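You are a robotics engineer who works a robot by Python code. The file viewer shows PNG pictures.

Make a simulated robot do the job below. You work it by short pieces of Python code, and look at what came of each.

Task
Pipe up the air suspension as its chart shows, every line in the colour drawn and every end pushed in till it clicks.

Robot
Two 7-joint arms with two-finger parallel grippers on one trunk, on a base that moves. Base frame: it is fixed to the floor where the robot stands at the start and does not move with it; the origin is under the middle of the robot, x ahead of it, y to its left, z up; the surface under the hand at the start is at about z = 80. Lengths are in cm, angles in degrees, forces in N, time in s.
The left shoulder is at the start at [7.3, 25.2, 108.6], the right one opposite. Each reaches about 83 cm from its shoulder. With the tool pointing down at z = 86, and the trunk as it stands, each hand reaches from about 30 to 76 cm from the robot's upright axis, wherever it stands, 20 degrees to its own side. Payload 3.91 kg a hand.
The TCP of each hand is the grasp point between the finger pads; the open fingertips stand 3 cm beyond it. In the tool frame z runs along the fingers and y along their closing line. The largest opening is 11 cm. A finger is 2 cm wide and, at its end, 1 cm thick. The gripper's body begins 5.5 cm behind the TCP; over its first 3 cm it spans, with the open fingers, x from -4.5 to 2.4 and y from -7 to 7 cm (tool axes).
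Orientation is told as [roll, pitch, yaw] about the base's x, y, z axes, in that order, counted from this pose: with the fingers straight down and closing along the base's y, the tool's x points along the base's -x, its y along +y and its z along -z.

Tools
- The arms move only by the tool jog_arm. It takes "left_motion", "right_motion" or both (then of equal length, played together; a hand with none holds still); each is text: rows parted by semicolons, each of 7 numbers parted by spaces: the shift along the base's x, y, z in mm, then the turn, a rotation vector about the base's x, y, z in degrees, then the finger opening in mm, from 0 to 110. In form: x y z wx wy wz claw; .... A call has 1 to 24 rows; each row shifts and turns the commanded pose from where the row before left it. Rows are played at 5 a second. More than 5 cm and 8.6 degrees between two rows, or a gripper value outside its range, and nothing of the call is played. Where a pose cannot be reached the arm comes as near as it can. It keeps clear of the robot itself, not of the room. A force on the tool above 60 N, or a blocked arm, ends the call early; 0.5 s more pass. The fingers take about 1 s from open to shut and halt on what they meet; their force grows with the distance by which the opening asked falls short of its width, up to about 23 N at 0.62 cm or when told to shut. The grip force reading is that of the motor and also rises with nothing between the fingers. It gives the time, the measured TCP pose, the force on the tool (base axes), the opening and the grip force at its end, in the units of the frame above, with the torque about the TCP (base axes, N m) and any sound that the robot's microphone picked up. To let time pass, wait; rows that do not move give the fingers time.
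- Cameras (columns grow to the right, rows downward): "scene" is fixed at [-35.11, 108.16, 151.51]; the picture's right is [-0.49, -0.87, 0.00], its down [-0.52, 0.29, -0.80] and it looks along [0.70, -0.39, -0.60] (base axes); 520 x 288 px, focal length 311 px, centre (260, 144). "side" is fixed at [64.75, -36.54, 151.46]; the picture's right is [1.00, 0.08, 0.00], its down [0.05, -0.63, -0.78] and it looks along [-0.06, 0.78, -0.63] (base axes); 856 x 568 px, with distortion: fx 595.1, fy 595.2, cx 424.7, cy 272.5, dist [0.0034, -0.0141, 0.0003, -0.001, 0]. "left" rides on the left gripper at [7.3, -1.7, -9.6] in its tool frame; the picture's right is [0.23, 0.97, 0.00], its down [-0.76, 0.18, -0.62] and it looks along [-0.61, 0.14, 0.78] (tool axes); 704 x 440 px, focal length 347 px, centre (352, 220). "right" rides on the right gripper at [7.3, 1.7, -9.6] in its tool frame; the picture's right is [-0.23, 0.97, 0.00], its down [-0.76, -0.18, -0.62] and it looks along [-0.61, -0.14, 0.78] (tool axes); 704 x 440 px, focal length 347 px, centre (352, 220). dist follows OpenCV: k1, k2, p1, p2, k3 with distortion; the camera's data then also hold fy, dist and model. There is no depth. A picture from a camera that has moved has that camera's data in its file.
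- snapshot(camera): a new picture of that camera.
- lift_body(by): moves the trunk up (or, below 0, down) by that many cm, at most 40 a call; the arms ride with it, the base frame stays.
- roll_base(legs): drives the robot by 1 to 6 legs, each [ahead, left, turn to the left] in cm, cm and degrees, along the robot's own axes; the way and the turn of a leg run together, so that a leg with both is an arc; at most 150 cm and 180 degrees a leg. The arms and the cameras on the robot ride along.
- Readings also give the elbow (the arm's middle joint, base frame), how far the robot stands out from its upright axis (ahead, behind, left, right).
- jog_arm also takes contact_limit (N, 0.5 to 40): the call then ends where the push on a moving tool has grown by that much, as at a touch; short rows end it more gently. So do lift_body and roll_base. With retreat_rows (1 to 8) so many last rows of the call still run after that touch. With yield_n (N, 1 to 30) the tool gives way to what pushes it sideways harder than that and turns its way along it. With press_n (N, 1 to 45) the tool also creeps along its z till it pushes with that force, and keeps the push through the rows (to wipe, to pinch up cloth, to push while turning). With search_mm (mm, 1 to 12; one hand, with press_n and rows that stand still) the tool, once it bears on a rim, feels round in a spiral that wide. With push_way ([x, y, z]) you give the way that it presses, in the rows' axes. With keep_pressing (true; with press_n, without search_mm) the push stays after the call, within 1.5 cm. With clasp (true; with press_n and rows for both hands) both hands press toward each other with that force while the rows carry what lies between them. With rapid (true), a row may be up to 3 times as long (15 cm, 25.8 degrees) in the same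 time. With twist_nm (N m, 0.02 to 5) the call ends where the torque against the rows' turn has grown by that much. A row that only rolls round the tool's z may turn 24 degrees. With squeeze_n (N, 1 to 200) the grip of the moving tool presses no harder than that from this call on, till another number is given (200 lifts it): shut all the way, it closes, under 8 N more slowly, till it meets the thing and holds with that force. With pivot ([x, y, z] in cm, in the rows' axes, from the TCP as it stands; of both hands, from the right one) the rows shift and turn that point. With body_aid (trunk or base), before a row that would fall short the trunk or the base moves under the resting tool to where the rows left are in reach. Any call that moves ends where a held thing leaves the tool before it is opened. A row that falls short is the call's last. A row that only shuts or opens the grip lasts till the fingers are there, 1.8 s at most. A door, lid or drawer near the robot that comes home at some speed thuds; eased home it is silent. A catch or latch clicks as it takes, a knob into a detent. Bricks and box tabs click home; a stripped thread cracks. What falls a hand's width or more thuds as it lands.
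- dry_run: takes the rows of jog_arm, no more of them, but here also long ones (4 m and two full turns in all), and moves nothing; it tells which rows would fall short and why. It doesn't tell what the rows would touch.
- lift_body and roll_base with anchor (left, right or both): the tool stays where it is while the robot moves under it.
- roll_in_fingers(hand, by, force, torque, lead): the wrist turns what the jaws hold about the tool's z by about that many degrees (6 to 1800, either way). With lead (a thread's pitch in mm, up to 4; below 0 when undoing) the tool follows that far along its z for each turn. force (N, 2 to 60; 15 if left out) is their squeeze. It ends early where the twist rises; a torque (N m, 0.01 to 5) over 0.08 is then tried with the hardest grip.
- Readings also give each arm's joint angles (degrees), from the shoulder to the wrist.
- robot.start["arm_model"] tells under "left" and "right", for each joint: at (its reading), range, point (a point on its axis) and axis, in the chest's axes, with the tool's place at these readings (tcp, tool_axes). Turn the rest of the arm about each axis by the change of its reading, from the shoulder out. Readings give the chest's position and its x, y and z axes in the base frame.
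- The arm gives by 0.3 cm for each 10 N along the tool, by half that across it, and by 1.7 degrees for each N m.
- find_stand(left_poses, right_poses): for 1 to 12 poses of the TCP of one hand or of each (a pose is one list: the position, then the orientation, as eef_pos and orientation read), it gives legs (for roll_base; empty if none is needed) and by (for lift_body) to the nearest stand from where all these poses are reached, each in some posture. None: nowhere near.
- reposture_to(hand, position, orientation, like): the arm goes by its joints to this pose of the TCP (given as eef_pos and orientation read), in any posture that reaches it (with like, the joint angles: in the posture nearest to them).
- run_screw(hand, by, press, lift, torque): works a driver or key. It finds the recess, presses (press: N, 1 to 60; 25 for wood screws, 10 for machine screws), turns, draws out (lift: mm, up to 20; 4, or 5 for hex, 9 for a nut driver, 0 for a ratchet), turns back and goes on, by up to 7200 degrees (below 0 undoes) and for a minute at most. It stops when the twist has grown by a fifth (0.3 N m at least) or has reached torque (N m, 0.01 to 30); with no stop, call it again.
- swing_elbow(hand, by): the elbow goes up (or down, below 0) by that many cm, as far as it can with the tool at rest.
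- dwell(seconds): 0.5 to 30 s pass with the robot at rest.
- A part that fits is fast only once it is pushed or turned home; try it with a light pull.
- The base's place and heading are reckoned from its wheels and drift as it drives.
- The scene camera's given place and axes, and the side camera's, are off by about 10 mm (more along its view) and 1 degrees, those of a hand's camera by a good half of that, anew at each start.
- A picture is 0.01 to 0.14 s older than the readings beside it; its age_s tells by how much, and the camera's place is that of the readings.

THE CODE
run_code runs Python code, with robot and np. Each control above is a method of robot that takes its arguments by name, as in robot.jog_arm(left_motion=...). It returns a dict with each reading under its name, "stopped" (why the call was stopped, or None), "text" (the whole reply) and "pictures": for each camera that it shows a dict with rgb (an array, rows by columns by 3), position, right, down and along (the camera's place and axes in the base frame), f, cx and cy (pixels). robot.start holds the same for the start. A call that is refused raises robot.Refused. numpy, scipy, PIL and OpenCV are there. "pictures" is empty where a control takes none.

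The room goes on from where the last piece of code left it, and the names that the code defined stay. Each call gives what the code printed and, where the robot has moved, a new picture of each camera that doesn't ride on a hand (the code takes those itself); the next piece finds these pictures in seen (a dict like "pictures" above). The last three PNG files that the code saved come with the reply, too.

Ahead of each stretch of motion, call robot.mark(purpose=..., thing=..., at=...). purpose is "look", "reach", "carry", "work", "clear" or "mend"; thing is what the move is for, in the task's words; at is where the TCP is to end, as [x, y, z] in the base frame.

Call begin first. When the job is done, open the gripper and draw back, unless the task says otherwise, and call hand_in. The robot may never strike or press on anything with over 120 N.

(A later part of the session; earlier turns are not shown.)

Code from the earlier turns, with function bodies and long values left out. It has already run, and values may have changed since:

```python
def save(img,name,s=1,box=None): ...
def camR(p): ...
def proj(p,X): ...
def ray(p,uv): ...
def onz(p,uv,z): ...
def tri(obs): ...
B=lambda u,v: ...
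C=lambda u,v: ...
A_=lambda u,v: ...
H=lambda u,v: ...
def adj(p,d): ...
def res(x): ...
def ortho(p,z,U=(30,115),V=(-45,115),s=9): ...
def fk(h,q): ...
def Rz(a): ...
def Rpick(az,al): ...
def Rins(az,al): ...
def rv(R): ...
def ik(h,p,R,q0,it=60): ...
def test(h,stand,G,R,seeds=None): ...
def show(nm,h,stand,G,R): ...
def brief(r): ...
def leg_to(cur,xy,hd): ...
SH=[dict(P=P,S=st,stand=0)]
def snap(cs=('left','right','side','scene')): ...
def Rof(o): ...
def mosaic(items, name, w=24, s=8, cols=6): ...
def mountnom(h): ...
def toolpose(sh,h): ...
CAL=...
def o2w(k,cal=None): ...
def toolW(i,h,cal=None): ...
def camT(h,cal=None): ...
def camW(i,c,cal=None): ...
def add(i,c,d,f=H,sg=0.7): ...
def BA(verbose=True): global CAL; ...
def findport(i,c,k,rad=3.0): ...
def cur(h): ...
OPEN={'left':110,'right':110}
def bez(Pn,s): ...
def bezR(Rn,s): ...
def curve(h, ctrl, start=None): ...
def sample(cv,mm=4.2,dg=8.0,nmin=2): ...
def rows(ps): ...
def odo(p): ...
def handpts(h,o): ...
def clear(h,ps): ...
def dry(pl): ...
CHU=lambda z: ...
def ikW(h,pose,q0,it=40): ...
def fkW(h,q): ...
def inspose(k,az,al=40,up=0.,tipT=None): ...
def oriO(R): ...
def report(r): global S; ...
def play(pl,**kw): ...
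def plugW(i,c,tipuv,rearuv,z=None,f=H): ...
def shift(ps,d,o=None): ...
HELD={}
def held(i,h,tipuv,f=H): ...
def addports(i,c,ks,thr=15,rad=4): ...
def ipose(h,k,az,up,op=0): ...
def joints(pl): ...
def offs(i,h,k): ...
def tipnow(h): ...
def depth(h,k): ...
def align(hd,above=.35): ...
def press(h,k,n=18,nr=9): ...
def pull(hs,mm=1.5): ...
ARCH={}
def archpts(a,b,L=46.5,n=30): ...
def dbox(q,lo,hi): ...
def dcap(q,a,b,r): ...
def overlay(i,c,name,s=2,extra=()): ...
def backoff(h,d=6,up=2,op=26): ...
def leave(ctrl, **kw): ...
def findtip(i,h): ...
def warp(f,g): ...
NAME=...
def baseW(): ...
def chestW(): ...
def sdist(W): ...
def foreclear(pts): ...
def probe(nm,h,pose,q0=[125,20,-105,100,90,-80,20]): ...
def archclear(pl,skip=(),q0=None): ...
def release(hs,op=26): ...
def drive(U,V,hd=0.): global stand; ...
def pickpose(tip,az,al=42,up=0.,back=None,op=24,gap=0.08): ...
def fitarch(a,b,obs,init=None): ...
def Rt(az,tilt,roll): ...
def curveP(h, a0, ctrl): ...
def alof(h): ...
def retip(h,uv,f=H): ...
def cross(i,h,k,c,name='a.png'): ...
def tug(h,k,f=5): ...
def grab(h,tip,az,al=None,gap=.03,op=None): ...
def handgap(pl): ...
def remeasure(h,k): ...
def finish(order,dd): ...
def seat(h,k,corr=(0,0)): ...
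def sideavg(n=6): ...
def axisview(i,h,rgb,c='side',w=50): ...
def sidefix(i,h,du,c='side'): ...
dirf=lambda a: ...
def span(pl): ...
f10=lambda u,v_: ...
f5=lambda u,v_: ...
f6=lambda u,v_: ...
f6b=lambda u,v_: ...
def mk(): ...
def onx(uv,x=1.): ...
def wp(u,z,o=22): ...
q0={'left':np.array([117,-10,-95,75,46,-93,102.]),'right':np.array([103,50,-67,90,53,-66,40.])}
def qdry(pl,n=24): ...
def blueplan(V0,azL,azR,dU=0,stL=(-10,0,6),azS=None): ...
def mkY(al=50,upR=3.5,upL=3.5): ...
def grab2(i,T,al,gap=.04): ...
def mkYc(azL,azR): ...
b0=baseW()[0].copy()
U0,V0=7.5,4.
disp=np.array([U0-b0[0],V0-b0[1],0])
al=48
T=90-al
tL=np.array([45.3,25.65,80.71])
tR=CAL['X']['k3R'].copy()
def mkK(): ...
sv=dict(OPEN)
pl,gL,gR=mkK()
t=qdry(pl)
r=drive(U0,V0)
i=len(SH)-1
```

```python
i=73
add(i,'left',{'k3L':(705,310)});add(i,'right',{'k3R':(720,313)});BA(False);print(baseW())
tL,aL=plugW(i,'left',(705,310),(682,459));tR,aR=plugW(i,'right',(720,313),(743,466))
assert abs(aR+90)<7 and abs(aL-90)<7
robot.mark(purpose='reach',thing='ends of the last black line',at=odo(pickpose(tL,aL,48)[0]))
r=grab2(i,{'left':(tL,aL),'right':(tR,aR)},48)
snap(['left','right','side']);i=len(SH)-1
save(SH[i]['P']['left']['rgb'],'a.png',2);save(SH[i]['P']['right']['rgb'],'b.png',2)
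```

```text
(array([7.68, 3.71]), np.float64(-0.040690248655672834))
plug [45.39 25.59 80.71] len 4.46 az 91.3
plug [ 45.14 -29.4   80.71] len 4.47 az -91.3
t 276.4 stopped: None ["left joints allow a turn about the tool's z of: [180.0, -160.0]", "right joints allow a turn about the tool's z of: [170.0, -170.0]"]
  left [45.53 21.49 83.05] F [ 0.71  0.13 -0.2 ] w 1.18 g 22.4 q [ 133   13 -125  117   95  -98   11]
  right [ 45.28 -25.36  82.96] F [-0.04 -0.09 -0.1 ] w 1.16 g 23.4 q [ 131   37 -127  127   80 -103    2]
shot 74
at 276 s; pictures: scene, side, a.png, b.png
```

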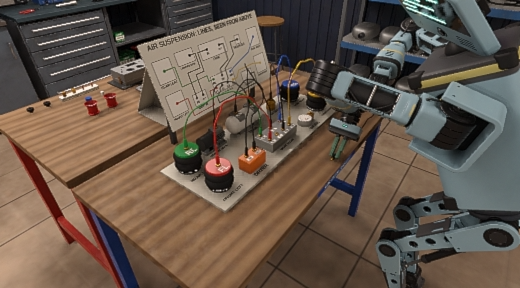

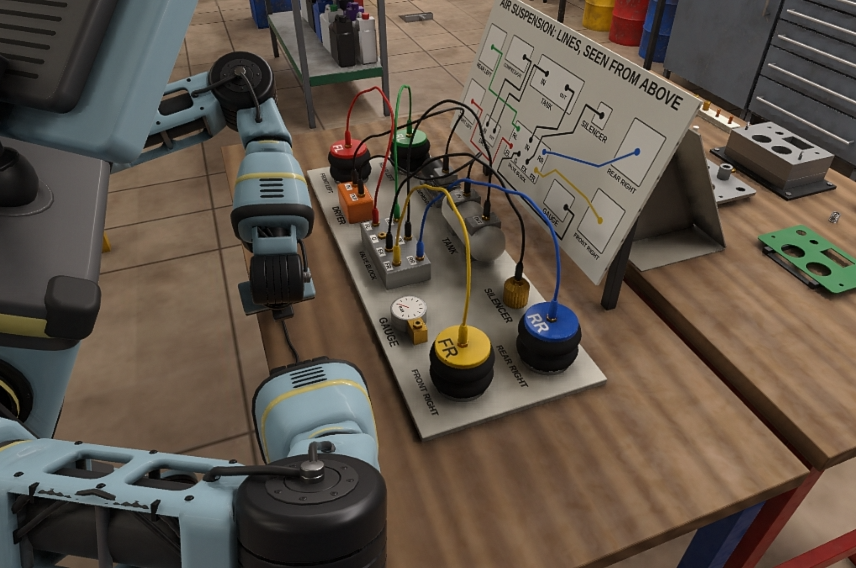

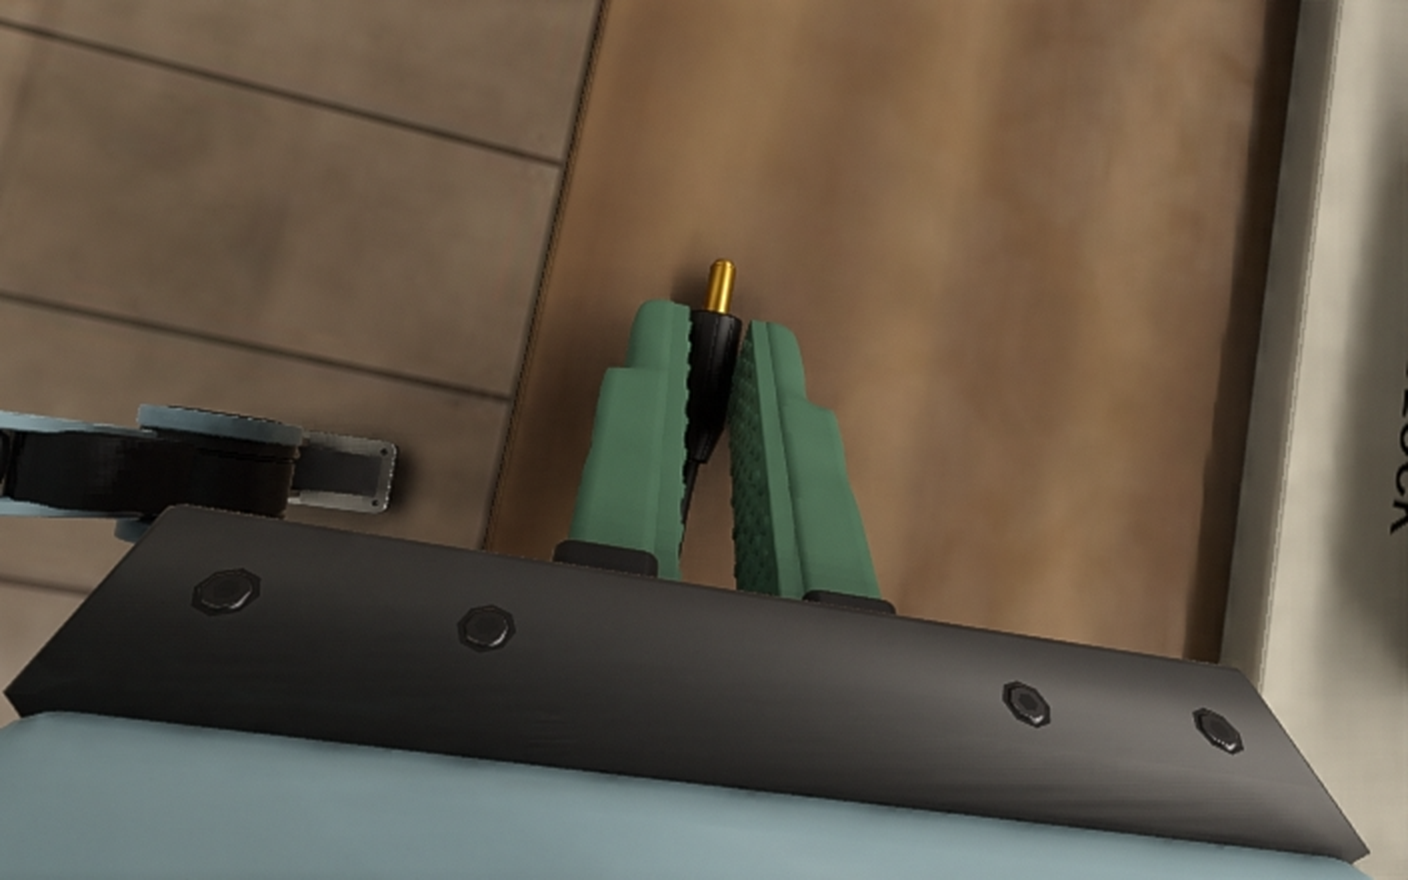

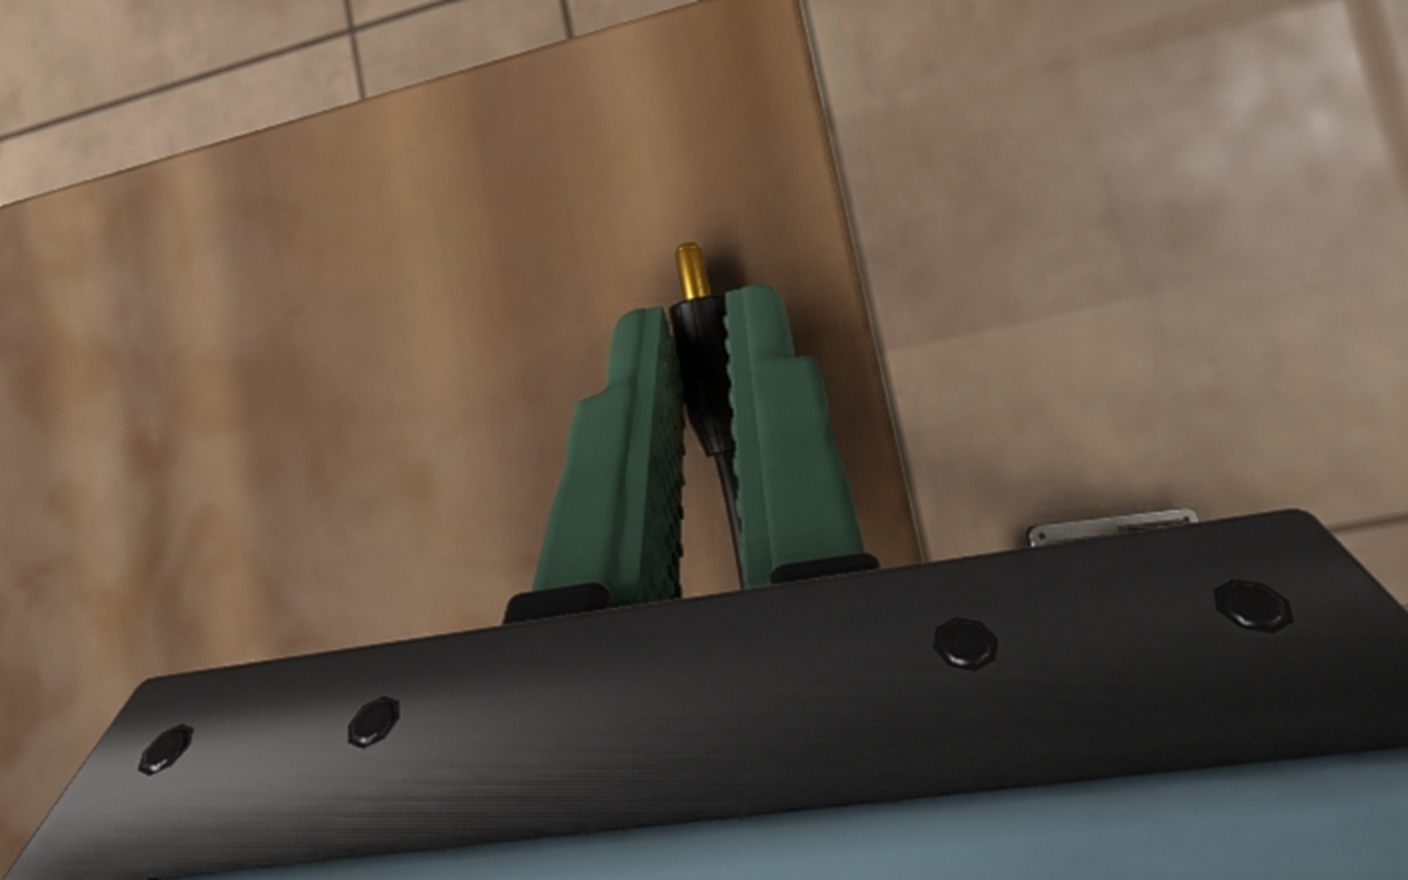

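```python
held(74,'left',(723,261));held(74,'right',(687,244))
cL=cur('left')[0];cR=cur('right')[0]
def mkG(azL,azR):
    eL=ipose('left','vG',azL,2.1);eR=ipose('right','gauge',azR,2.1)
    fL=curveP('left',(91,42,180),[(cL+[1,0,9],(85,32,175),0),(np.array([50,26,99.]),(40,20,100),0),(eL[0]+[-7,0,3],(azL,alof('left')-6,5),0),(eL[0],(azL,alof('left'),0),0)])
    fR=curveP('right',(-91,42,-180),[(cR+[1,4,9],(-85,32,-175),0),(np.array([50,-6,99.]),(-40,20,-100),0),(eR[0]+[-7,0,3],(azR,alof('right')-6,-5),0),(eR[0],(azR,alof('right'),0),0)])
    return sample({'left':fL,'right':fR}),eL,eR
for azL,azR in((0,0),(-4,3)):
    pl,eL,eR=mkG(azL,azR);r=dry(pl);archclear(pl);handgap(pl);span(pl);print(qdry({h:pl[h]+[shift(pl[h][-1],[0,0,-3.6])] for h in pl})[:200])
    archclear({h:[shift(pl[h][-1],[0,0,-3.5])] for h in pl},q0=q0);print([clear(h,[shift(pl[h][-1],[0,0,-3.5])]) for h in pl])
save(sideavg(6),'a.png',8,(380,285,450,355))
```

```text
held left [ 1.5  -0.05  4.43] [0.74 0.   0.67]
held right [ 1.53 -0.03  4.44] [ 0.74 -0.    0.67]
left 17 rows {'fing': (0.1, 'table', 0), 'body': (4.1, 'table', 0), 'cam': (10.3, 'table', 17), 'wrist': (9.0, 'table', 0)}
right 17 rows {'fing': (0.1, 'table', 0), 'body': (4.0, 'table', 0), 'cam': (9.2, 'table', 17), 'wrist': (8.8, 'table', 0)}
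every row is in reach
left q [107  59 -82 124  37 -72  72] margin (10, 9) q2max 60 err 0.0 fore (12.7, 'table', 0) {'A1': (4.1, 'fing', 17), 'A4': (2.3, 'fing', 17), 'G': (4.5, 'fing', 17), 'R': (2.3, 'fing', 17), 'Y': (5.1, 'body', 17)}
right q [120  11 -99 105  39 -87  99] margin (10, 1) q2max 38 err 0.0 fore (12.5, 'table', 0) {}
gap between arms [10, 11, 10, 10, 10, 9, 9, 9, 9, 9, 9, 9, 9, 8, 8, 7, 7, 7]
span [46, 45, 42, 40, 38, 36, 34, 32, 31, 30, 28, 27, 26, 26, 25, 24, 24, 24]
every row is in reach
left q [ 119   58 -103  122   33  -64   82] margin (22, 0) q2max 58 err 0.0 fore (15.5, 'table', 0) {'A1': (3.9, 'fing', 0), 'A4': (2.2, 'fing', 0), 'G': (4.4, 'fing', 0), 'R': (2.2, 'fing', 0), 'Y': (4.4, 'body', 0)}
right q [ 98  11 -82 104  21 -95  83] margin (20, 0) q2max 11 err 0.0 fore (9.3, 'table', 0) {}
[{'fing': (0.2, 'valve', 0), 'body': (7.1, 'valve', 0), 'cam': (6.8, 'table', 0), 'wrist': (13.2, 'table', 0)}, {'fing': (0.2, 'gauge', 0), 'body': (5.5, 'FR', 0), 'cam': (5.7, 'table', 0), 'wrist': (12.1, 'table', 0)}]
left 17 rows {'fing': (0.1, 'table', 0), 'body': (4.1, 'table', 0), 'cam': (10.3, 'table', 17), 'wrist': (9.0, 'table', 0)}
right 17 rows {'fing': (0.1, 'table', 0), 'body': (4.0, 'table', 0), 'cam': (9.2, 'table', 17), 'wrist': (8.8, 'table', 0)}
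every row is in reach
left q [106  60 -81 124  39 -68  67] margin (9, 10) q2max 61 err 0.0 fore (12.7, 'table', 0) {'A1': (4.2, 'fing', 17), 'A4': (2.3, 'fing', 17), 'G': (4.4, 'fing', 17), 'R': (2.2, 'fing', 17), 'Y': (5.6, 'body', 17)}
right q [119  13 -98 106  38 -86  96] margin (10, 1) q2max 38 err 0.0 fore (12.5, 'table', 0) {}
gap between arms [10, 11, 10, 10, 10, 9, 9, 9, 9, 9, 10, 10, 9, 9, 8, 8, 8, 8]
span [46, 45, 42, 40, 38, 36, 34, 32, 31, 30, 29, 27, 27, 26, 25, 24, 24, 24]
every row is in reach
left q [ 119   59 -103  122   34  -60   78] margin (22, 0) q2max 59 err 0.0 fore (15.5, 'table', 0) {'A1': (4.0, 'fing', 0), 'A4': (2.2, 'fing', 0), 'G': (4.3, 'fing', 0), 'R': (2.2, 'fing', 0), 'Y': (4.9, 'body', 0)}
right q [ 98  13 -82 105  22 -93  81] margin (22, 0) q2max 13 err 0.0 fore (9.3, 'table', 0) {}
[{'fing': (0.2, 'valve', 0), 'body': (6.8, 'valve', 0), 'cam': (6.8, 'table', 0), 'wrist': (13.2, 'table', 0)}, {'fing': (0.2, 'gauge', 0), 'body': (5.1, 'FR', 0), 'cam': (5.7, 'table', 0), 'wrist': (12.1, 'table', 0)}]
at 276 s; pictures: scene, side, a.png
```

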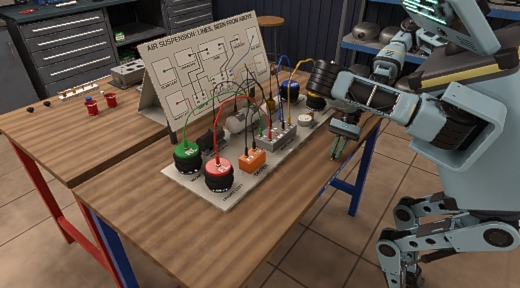

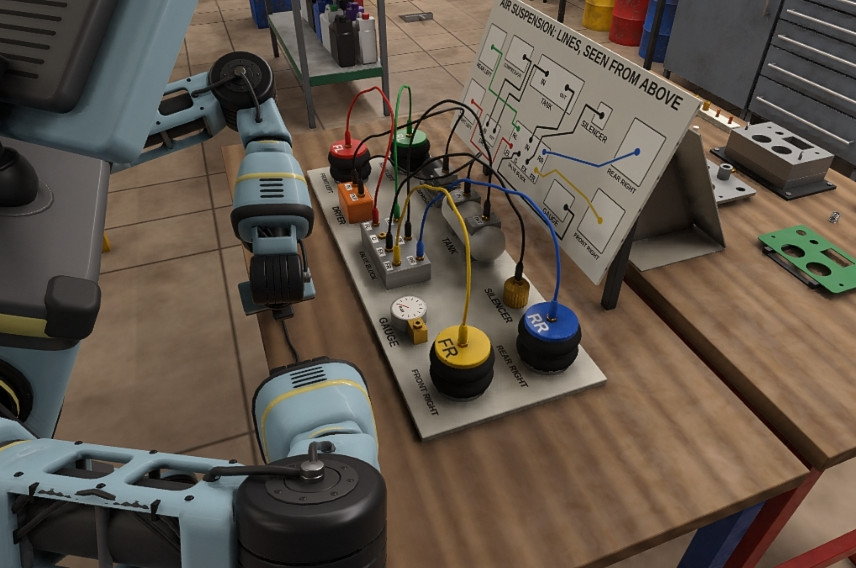

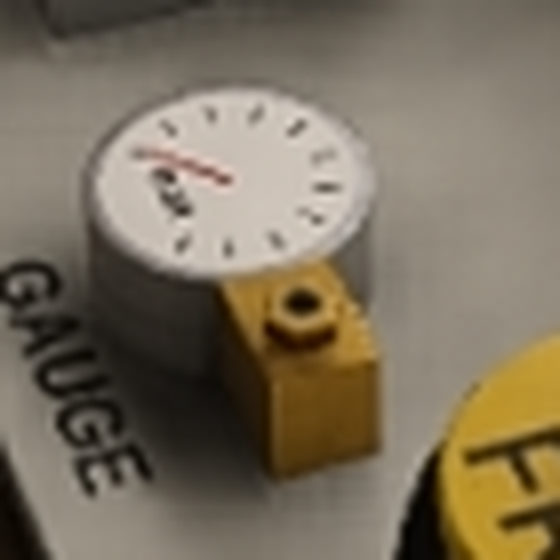

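```python
pl,eL,eR=mkG(-2,2);t=qdry(pl);assert 'every row' in t,t
robot.mark(purpose='carry',thing='black line to valve G and the gauge',at=odo(eL[0]))
r=play(pl);snap();i=len(SH)-1
save(SH[i]['P']['left']['rgb'],'a.png',2);save(SH[i]['P']['right']['rgb'],'b.png',2)
addports(i,'left',['vG'],rad=8);addports(i,'right',['gauge'],rad=8);BA(False)
dL=offs(i,'left','vG');dR=offs(i,'right','gauge')
av=sideavg(8);it=[]
for h,k in (('left','vG'),('right','gauge')):
    lab,_,c,m=cross(i,h,k,'side');it.append((lab,av,c-[0,6],m+axisview(i,h,av)[3][1:4]))
mosaic(it,'c.png',w=56,s=12,cols=2)
```

```text
t 280.3 stopped: None ["left joints allow a turn about the tool's z of: [270.0, -100.0]", "right joints allow a turn about the tool's z of: [140.0, -180.0]"]
  left [64.36 29.78 92.  ] F [ 0.17  0.14 -0.3 ] w 1.18 g 22.9 q [ 134   58 -115  124   39  -60   82]
  right [63.13  5.7  90.83] F [ 0.21 -0.53 -0.4 ] w 1.16 g 22.9 q [ 125   11 -104  106   42  -82  102]
shot 75
75 left vG score 102 off [0.3 1.1]
75 right gauge score 101 off [ 2.5 -1.5]
left vG port [66.77 29.5  85.83] seen [66.78 29.5  85.83] tip [66.61 29.54 87.92] delta [ 0.17 -0.04 -2.09] axis [-0.    0.01 -1.  ]
right gauge port [65.43  5.7  84.62] seen [65.42  5.7  84.62] tip [65.4   5.6  86.77] delta [ 0.03  0.1  -2.15] axis [ 0. -0. -1.]
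at 281 s; pictures: scene, side, a.png, b.png, c.png
```

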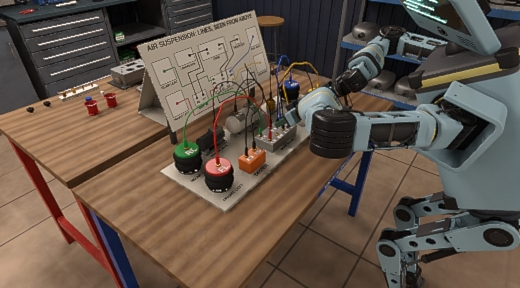

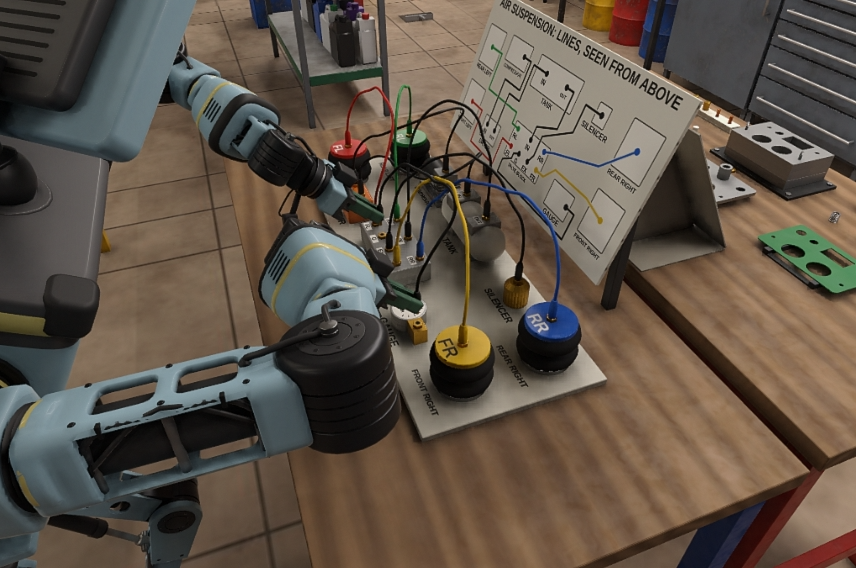

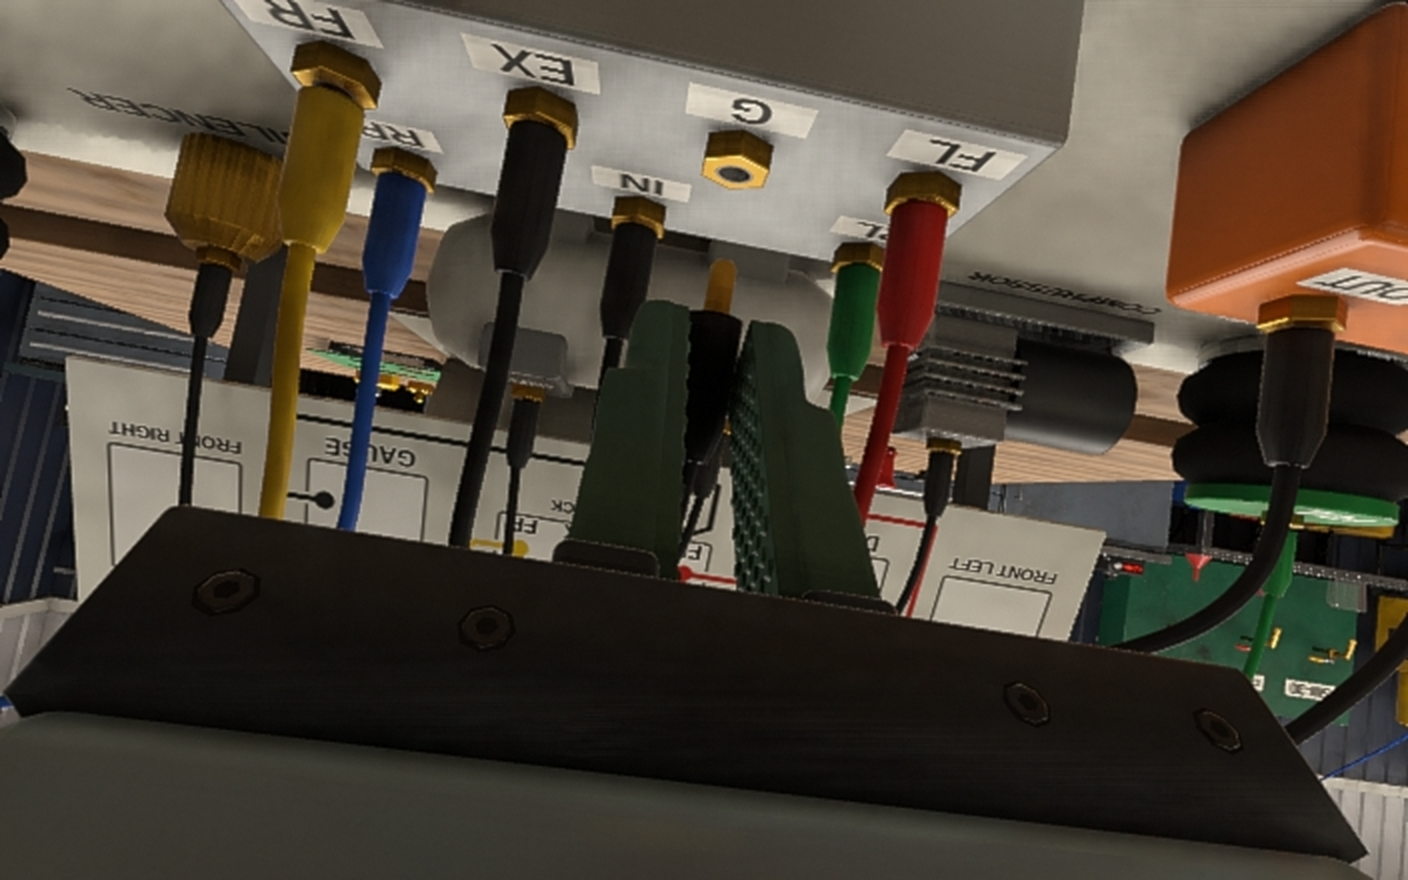

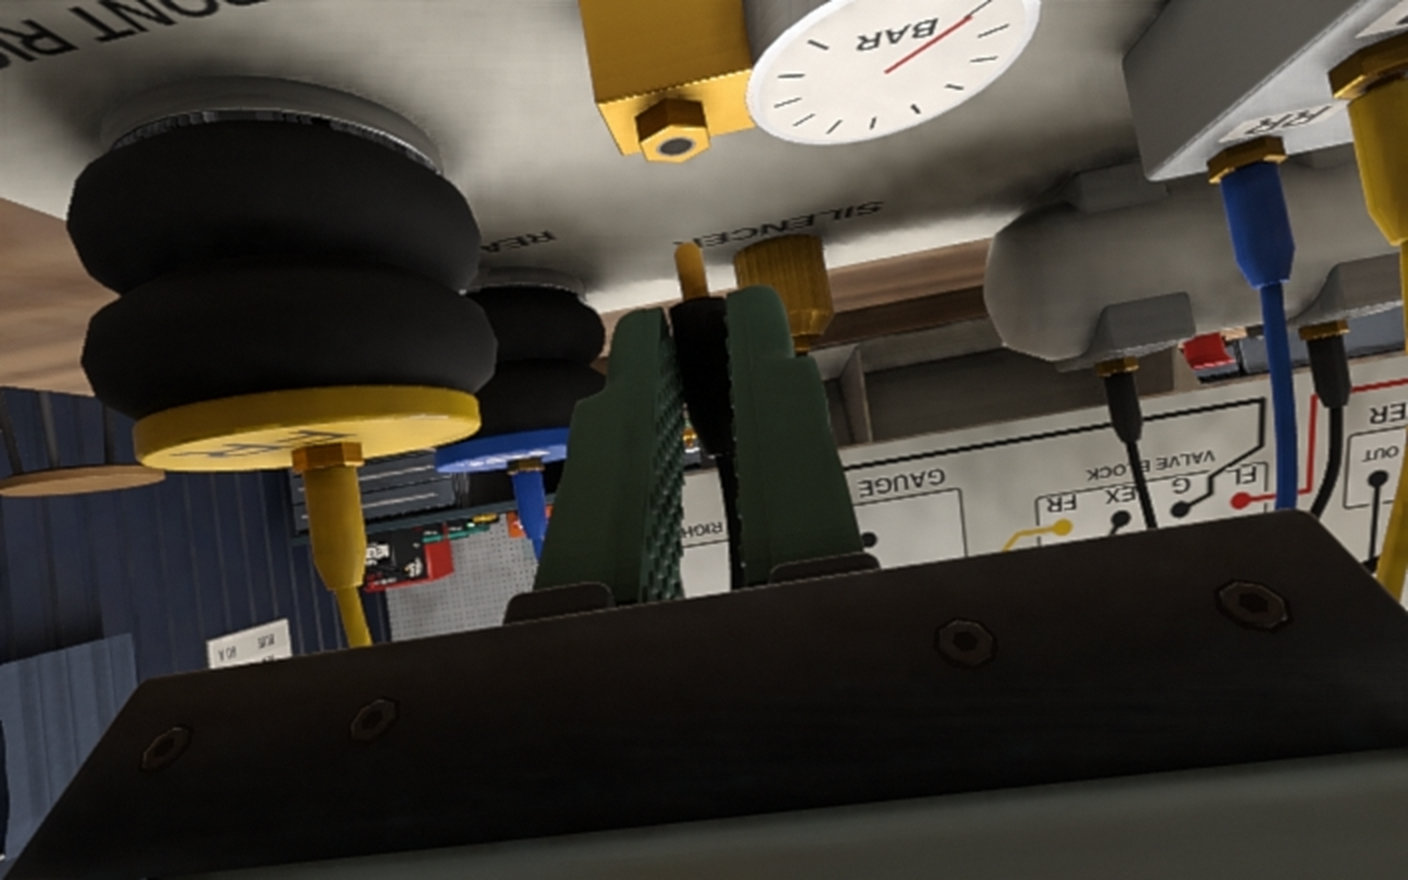

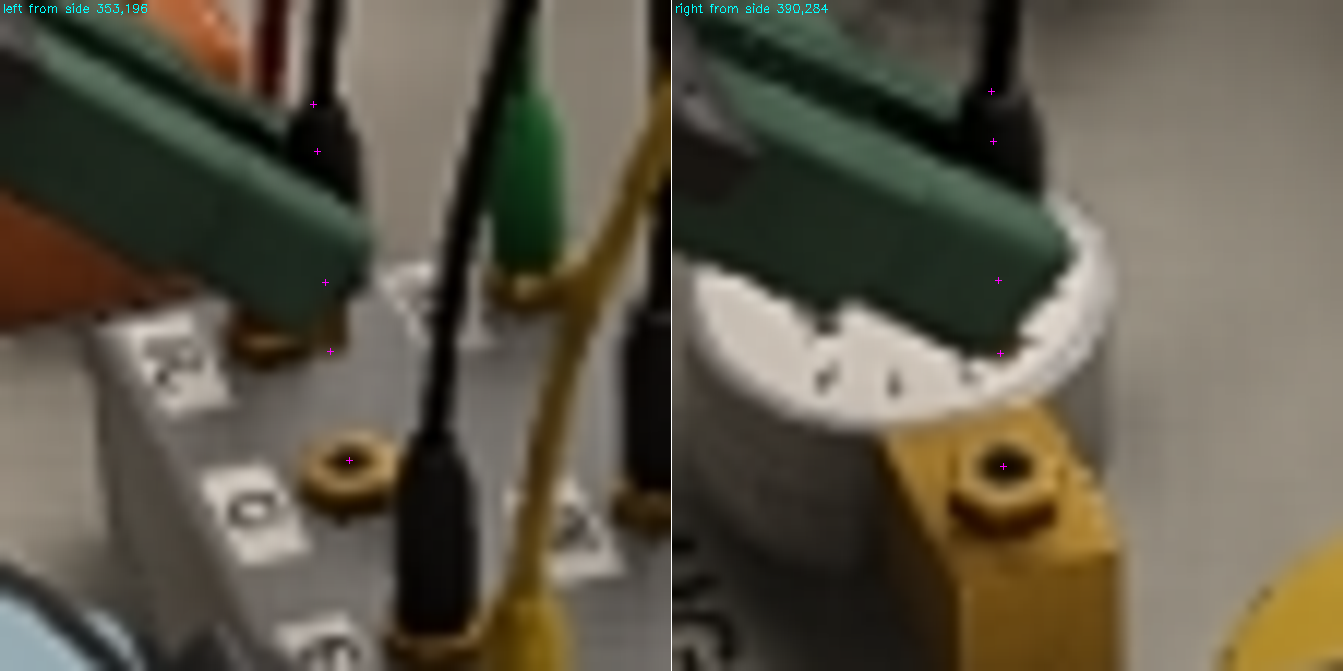

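```python
NAME.setdefault('gauge','the gauge');NAME.setdefault('vG','valve G')
ok=finish([('left','vG'),('right','gauge')],{'left':dL-[.02,0,0],'right':dR-[.02,0,0]});print(ok)
snap();i=len(SH)-1
save(SH[i]['P']['left']['rgb'],'a.png',2);save(SH[i]['P']['right']['rgb'],'b.png',2)
```

```text
t 281.7 stopped: None ["left joints allow a turn about the tool's z of: [270.0, -100.0]", "right joints allow a turn about the tool's z of: [140.0, -170.0]"]
  left [64.37 29.65 90.31] F [-0.31 -0.74 -0.1 ] w 1.18 g 23.0 q [ 132   57 -115  123   36  -59   84]
  right [63.09  5.65 89.18] F [ 0.14 -0.17  0.2 ] w 1.16 g 22.6 q [ 123   10 -106  105   40  -82  103]
shot 76
  remeasure left vG score 85 by reading [ 0.07  0.02 -0.43] corr [0.04 0.04]
t 284.4 stopped: None ["left joints allow a turn about the tool's z of: [280.0, -190.0]", 'heard: snap']
  left [64.42 29.65 88.41] F [-2.98  4.21 21.1 ] w 1.18 g 22.8 q [ 127   57 -114  123   30  -59   87]
  right [63.07  5.69 89.15] F [-0.3   0.56  0.  ] w 1.16 g 23.3 q [ 123   10 -105  105   40  -82  103]
  tip - port vG [ 0.05  0.04 -1.42]
  mean F [-2.73, 1.22, 13.12]
  SNAP
t 285.5 stopped: None ["left joints allow a turn about the tool's z of: [280.0, -190.0]"]
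  left [64.35 29.65 88.57] F [ 1.89 -2.44 -4.5 ] w 1.18 g 23.5 q [ 128   57 -114  122   33  -59   85]
  right [63.02  5.67 89.07] F [ 1.01 -0.43  0.6 ] w 1.16 g 23.1 q [ 123   10 -105  105   40  -82  103]
  tip - port vG [-0.14  0.02 -1.33]
  PULL -3.62 held
shot 77
  remeasure right gauge score 82 by reading [ 0.02  0.07 -0.36] corr [0.01 0.03]
t 288.1 stopped: None ["right joints allow a turn about the tool's z of: [140.0, -150.0]", 'heard: snap']
  left [64.34 29.65 88.57] F [ 4.2 -0.6 -4.3] w 1.18 g 23.4 q [ 128   57 -114  122   33  -59   85]
  right [63.13  5.61 87.19] F [-0.3  -4.01 21.8 ] w 1.16 g 23.0 q [ 120   10 -107  104   36  -82  105]
  tip - port gauge [ 0.11 -0.04 -1.47]
  mean F [0.24, -1.86, 13.34]
  SNAP
t 289.2 stopped: None ["right joints allow a turn about the tool's z of: [140.0, -160.0]"]
  left [64.35 29.65 88.58] F [ 0.72 -1.61 -4.1 ] w 1.18 g 22.5 q [ 128   57 -114  122   33  -59   85]
  right [63.25  5.73 87.38] F [ 2.78  1.42 -6.3 ] w 1.16 g 23.1 q [ 121   10 -106  104   38  -82  103]
  tip - port gauge [ 0.08  0.09 -1.36]
  PULL -5.87 held
True
shot 78
at 289 s; pictures: scene, side, a.png, b.png
```

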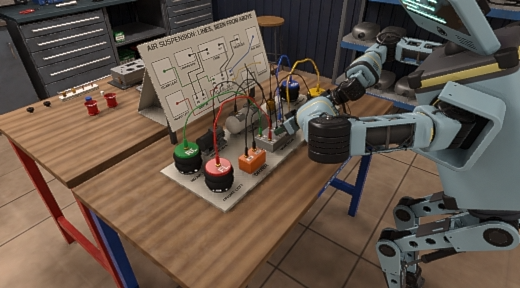

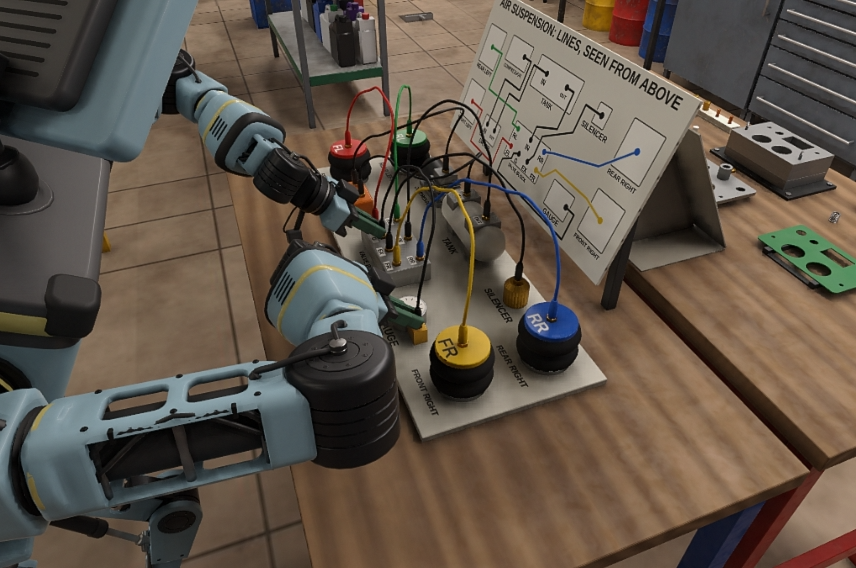

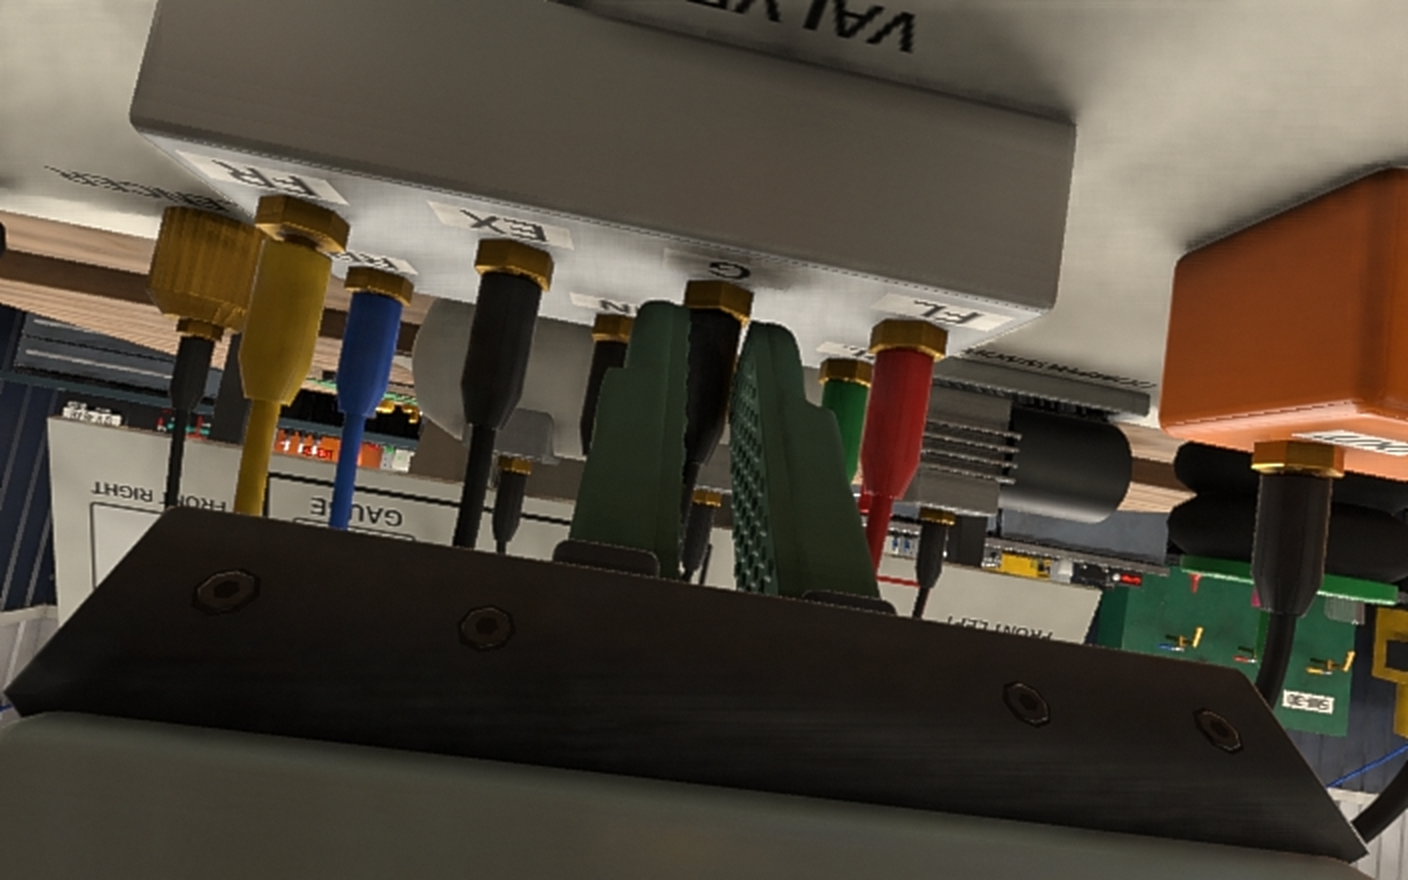

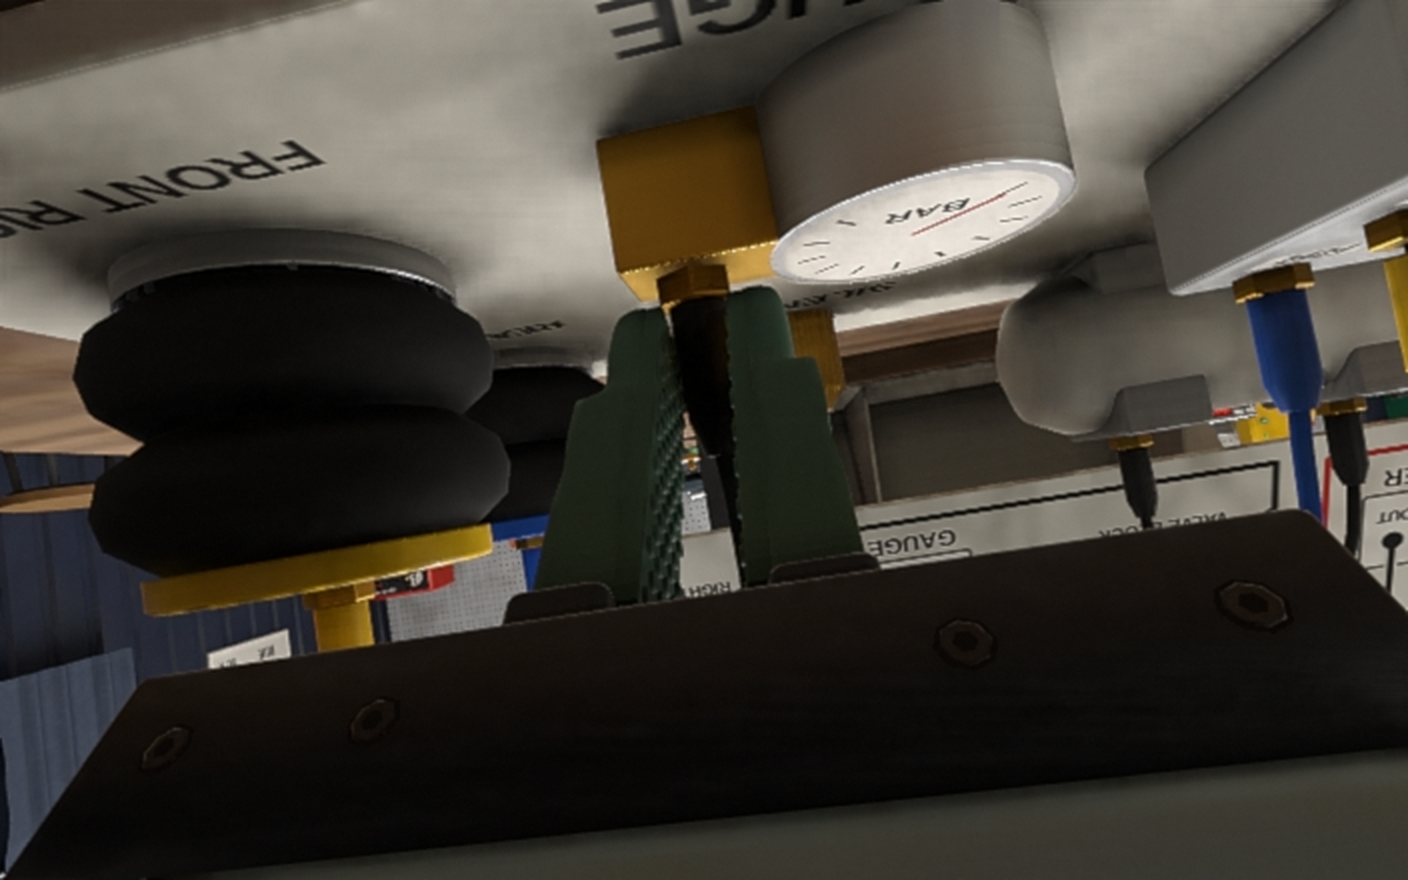

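```python
release(['left','right'],op=25)
cL=cur('left')[0];cR=cur('right')[0]
fL=curveP('left',(-2,alof('left'),0),[(backoff('left',7,2)[0],(-2,44,0),25),(np.array([53,32,95.]),(-2,36,0),30),(np.array([50,34,98.]),(-2,32,0),70)])
fR=curveP('right',(2,alof('right'),0),[(backoff('right',7,2.5)[0],(2,44,0),25),(np.array([52,2,94.]),(2,36,0),30),(np.array([49,-2,98.]),(2,32,0),70)])
pl=sample({'left':fL,'right':fR},mm=2.6);r=dry(pl);archclear(pl);handgap(pl)
assert 'every row' in r['text']
robot.mark(purpose='clear',thing='hands away from the air suspension',at=odo(pl['left'][-1][0]))
r=play(pl);snap();i=len(SH)-1
save(SH[i]['P']['left']['rgb'],'a.png',2);save(SH[i]['P']['right']['rgb'],'b.png',2);save(sideavg(8),'c.png',3.2,(300,0,720,400))
```

```text
t 290.6 stopped: None ["left joints allow a turn about the tool's z of: [280.0, -190.0]", "right joints allow a turn about the tool's z of: [140.0, -160.0]"]
  left [64.38 29.63 88.62] F [-0.03 -0.32  0.1 ] w 2.47 g 0.0 q [ 128   57 -114  122   34  -59   85]
  right [63.16  5.64 87.24] F [ 0.24 -0.97  0.2 ] w 2.55 g 0.2 q [ 120   11 -106  104   37  -82  103]
left 9 rows {'fing': (0.3, 'valve', 0), 'body': (7.1, 'valve', 0), 'cam': (7.0, 'table', 0), 'wrist': (13.4, 'table', 0)}
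right 9 rows {'fing': (0.1, 'gauge', 0), 'body': (5.2, 'FR', 0), 'cam': (5.5, 'table', 0), 'wrist': (11.9, 'table', 0)}
every row is in reach
left q [114  77 -71 143  71 -84  64] margin (1, 8) q2max 77 err 0.0 fore (15.7, 'table', 0) {'A1': (4.1, 'fing', 0), 'A4': (1.6, 'fing', 0), 'G': (4.1, 'fing', 0), 'R': (1.5, 'fing', 0), 'Y': (4.7, 'body', 0)}
right q [135  25 -92 133  71 -93 107] margin (11, 9) q2max 25 err 0.0 fore (11.8, 'FR', 0) {}
gap between arms [8, 8, 9, 9, 11, 12, 14, 16, 18, 20]
t 292.9 stopped: None ["left joints allow a turn about the tool's z of: [240.0, -100.0]", "right joints allow a turn about the tool's z of: [70.0, -280.0]"]
  left [50.04 34.02 98.05] F [ 0.42 -1.05 -0.8 ] w 6.99 g 0.1 q [ 147   77 -106  144   72  -78   66]
  right [48.74 -1.95 98.42] F [ 0.12 -0.49  0.7 ] w 6.93 g 0.1 q [131  24 -88 133  71 -97 105]
shot 79
at 293 s; pictures: scene, side, a.png, b.png, c.png
```

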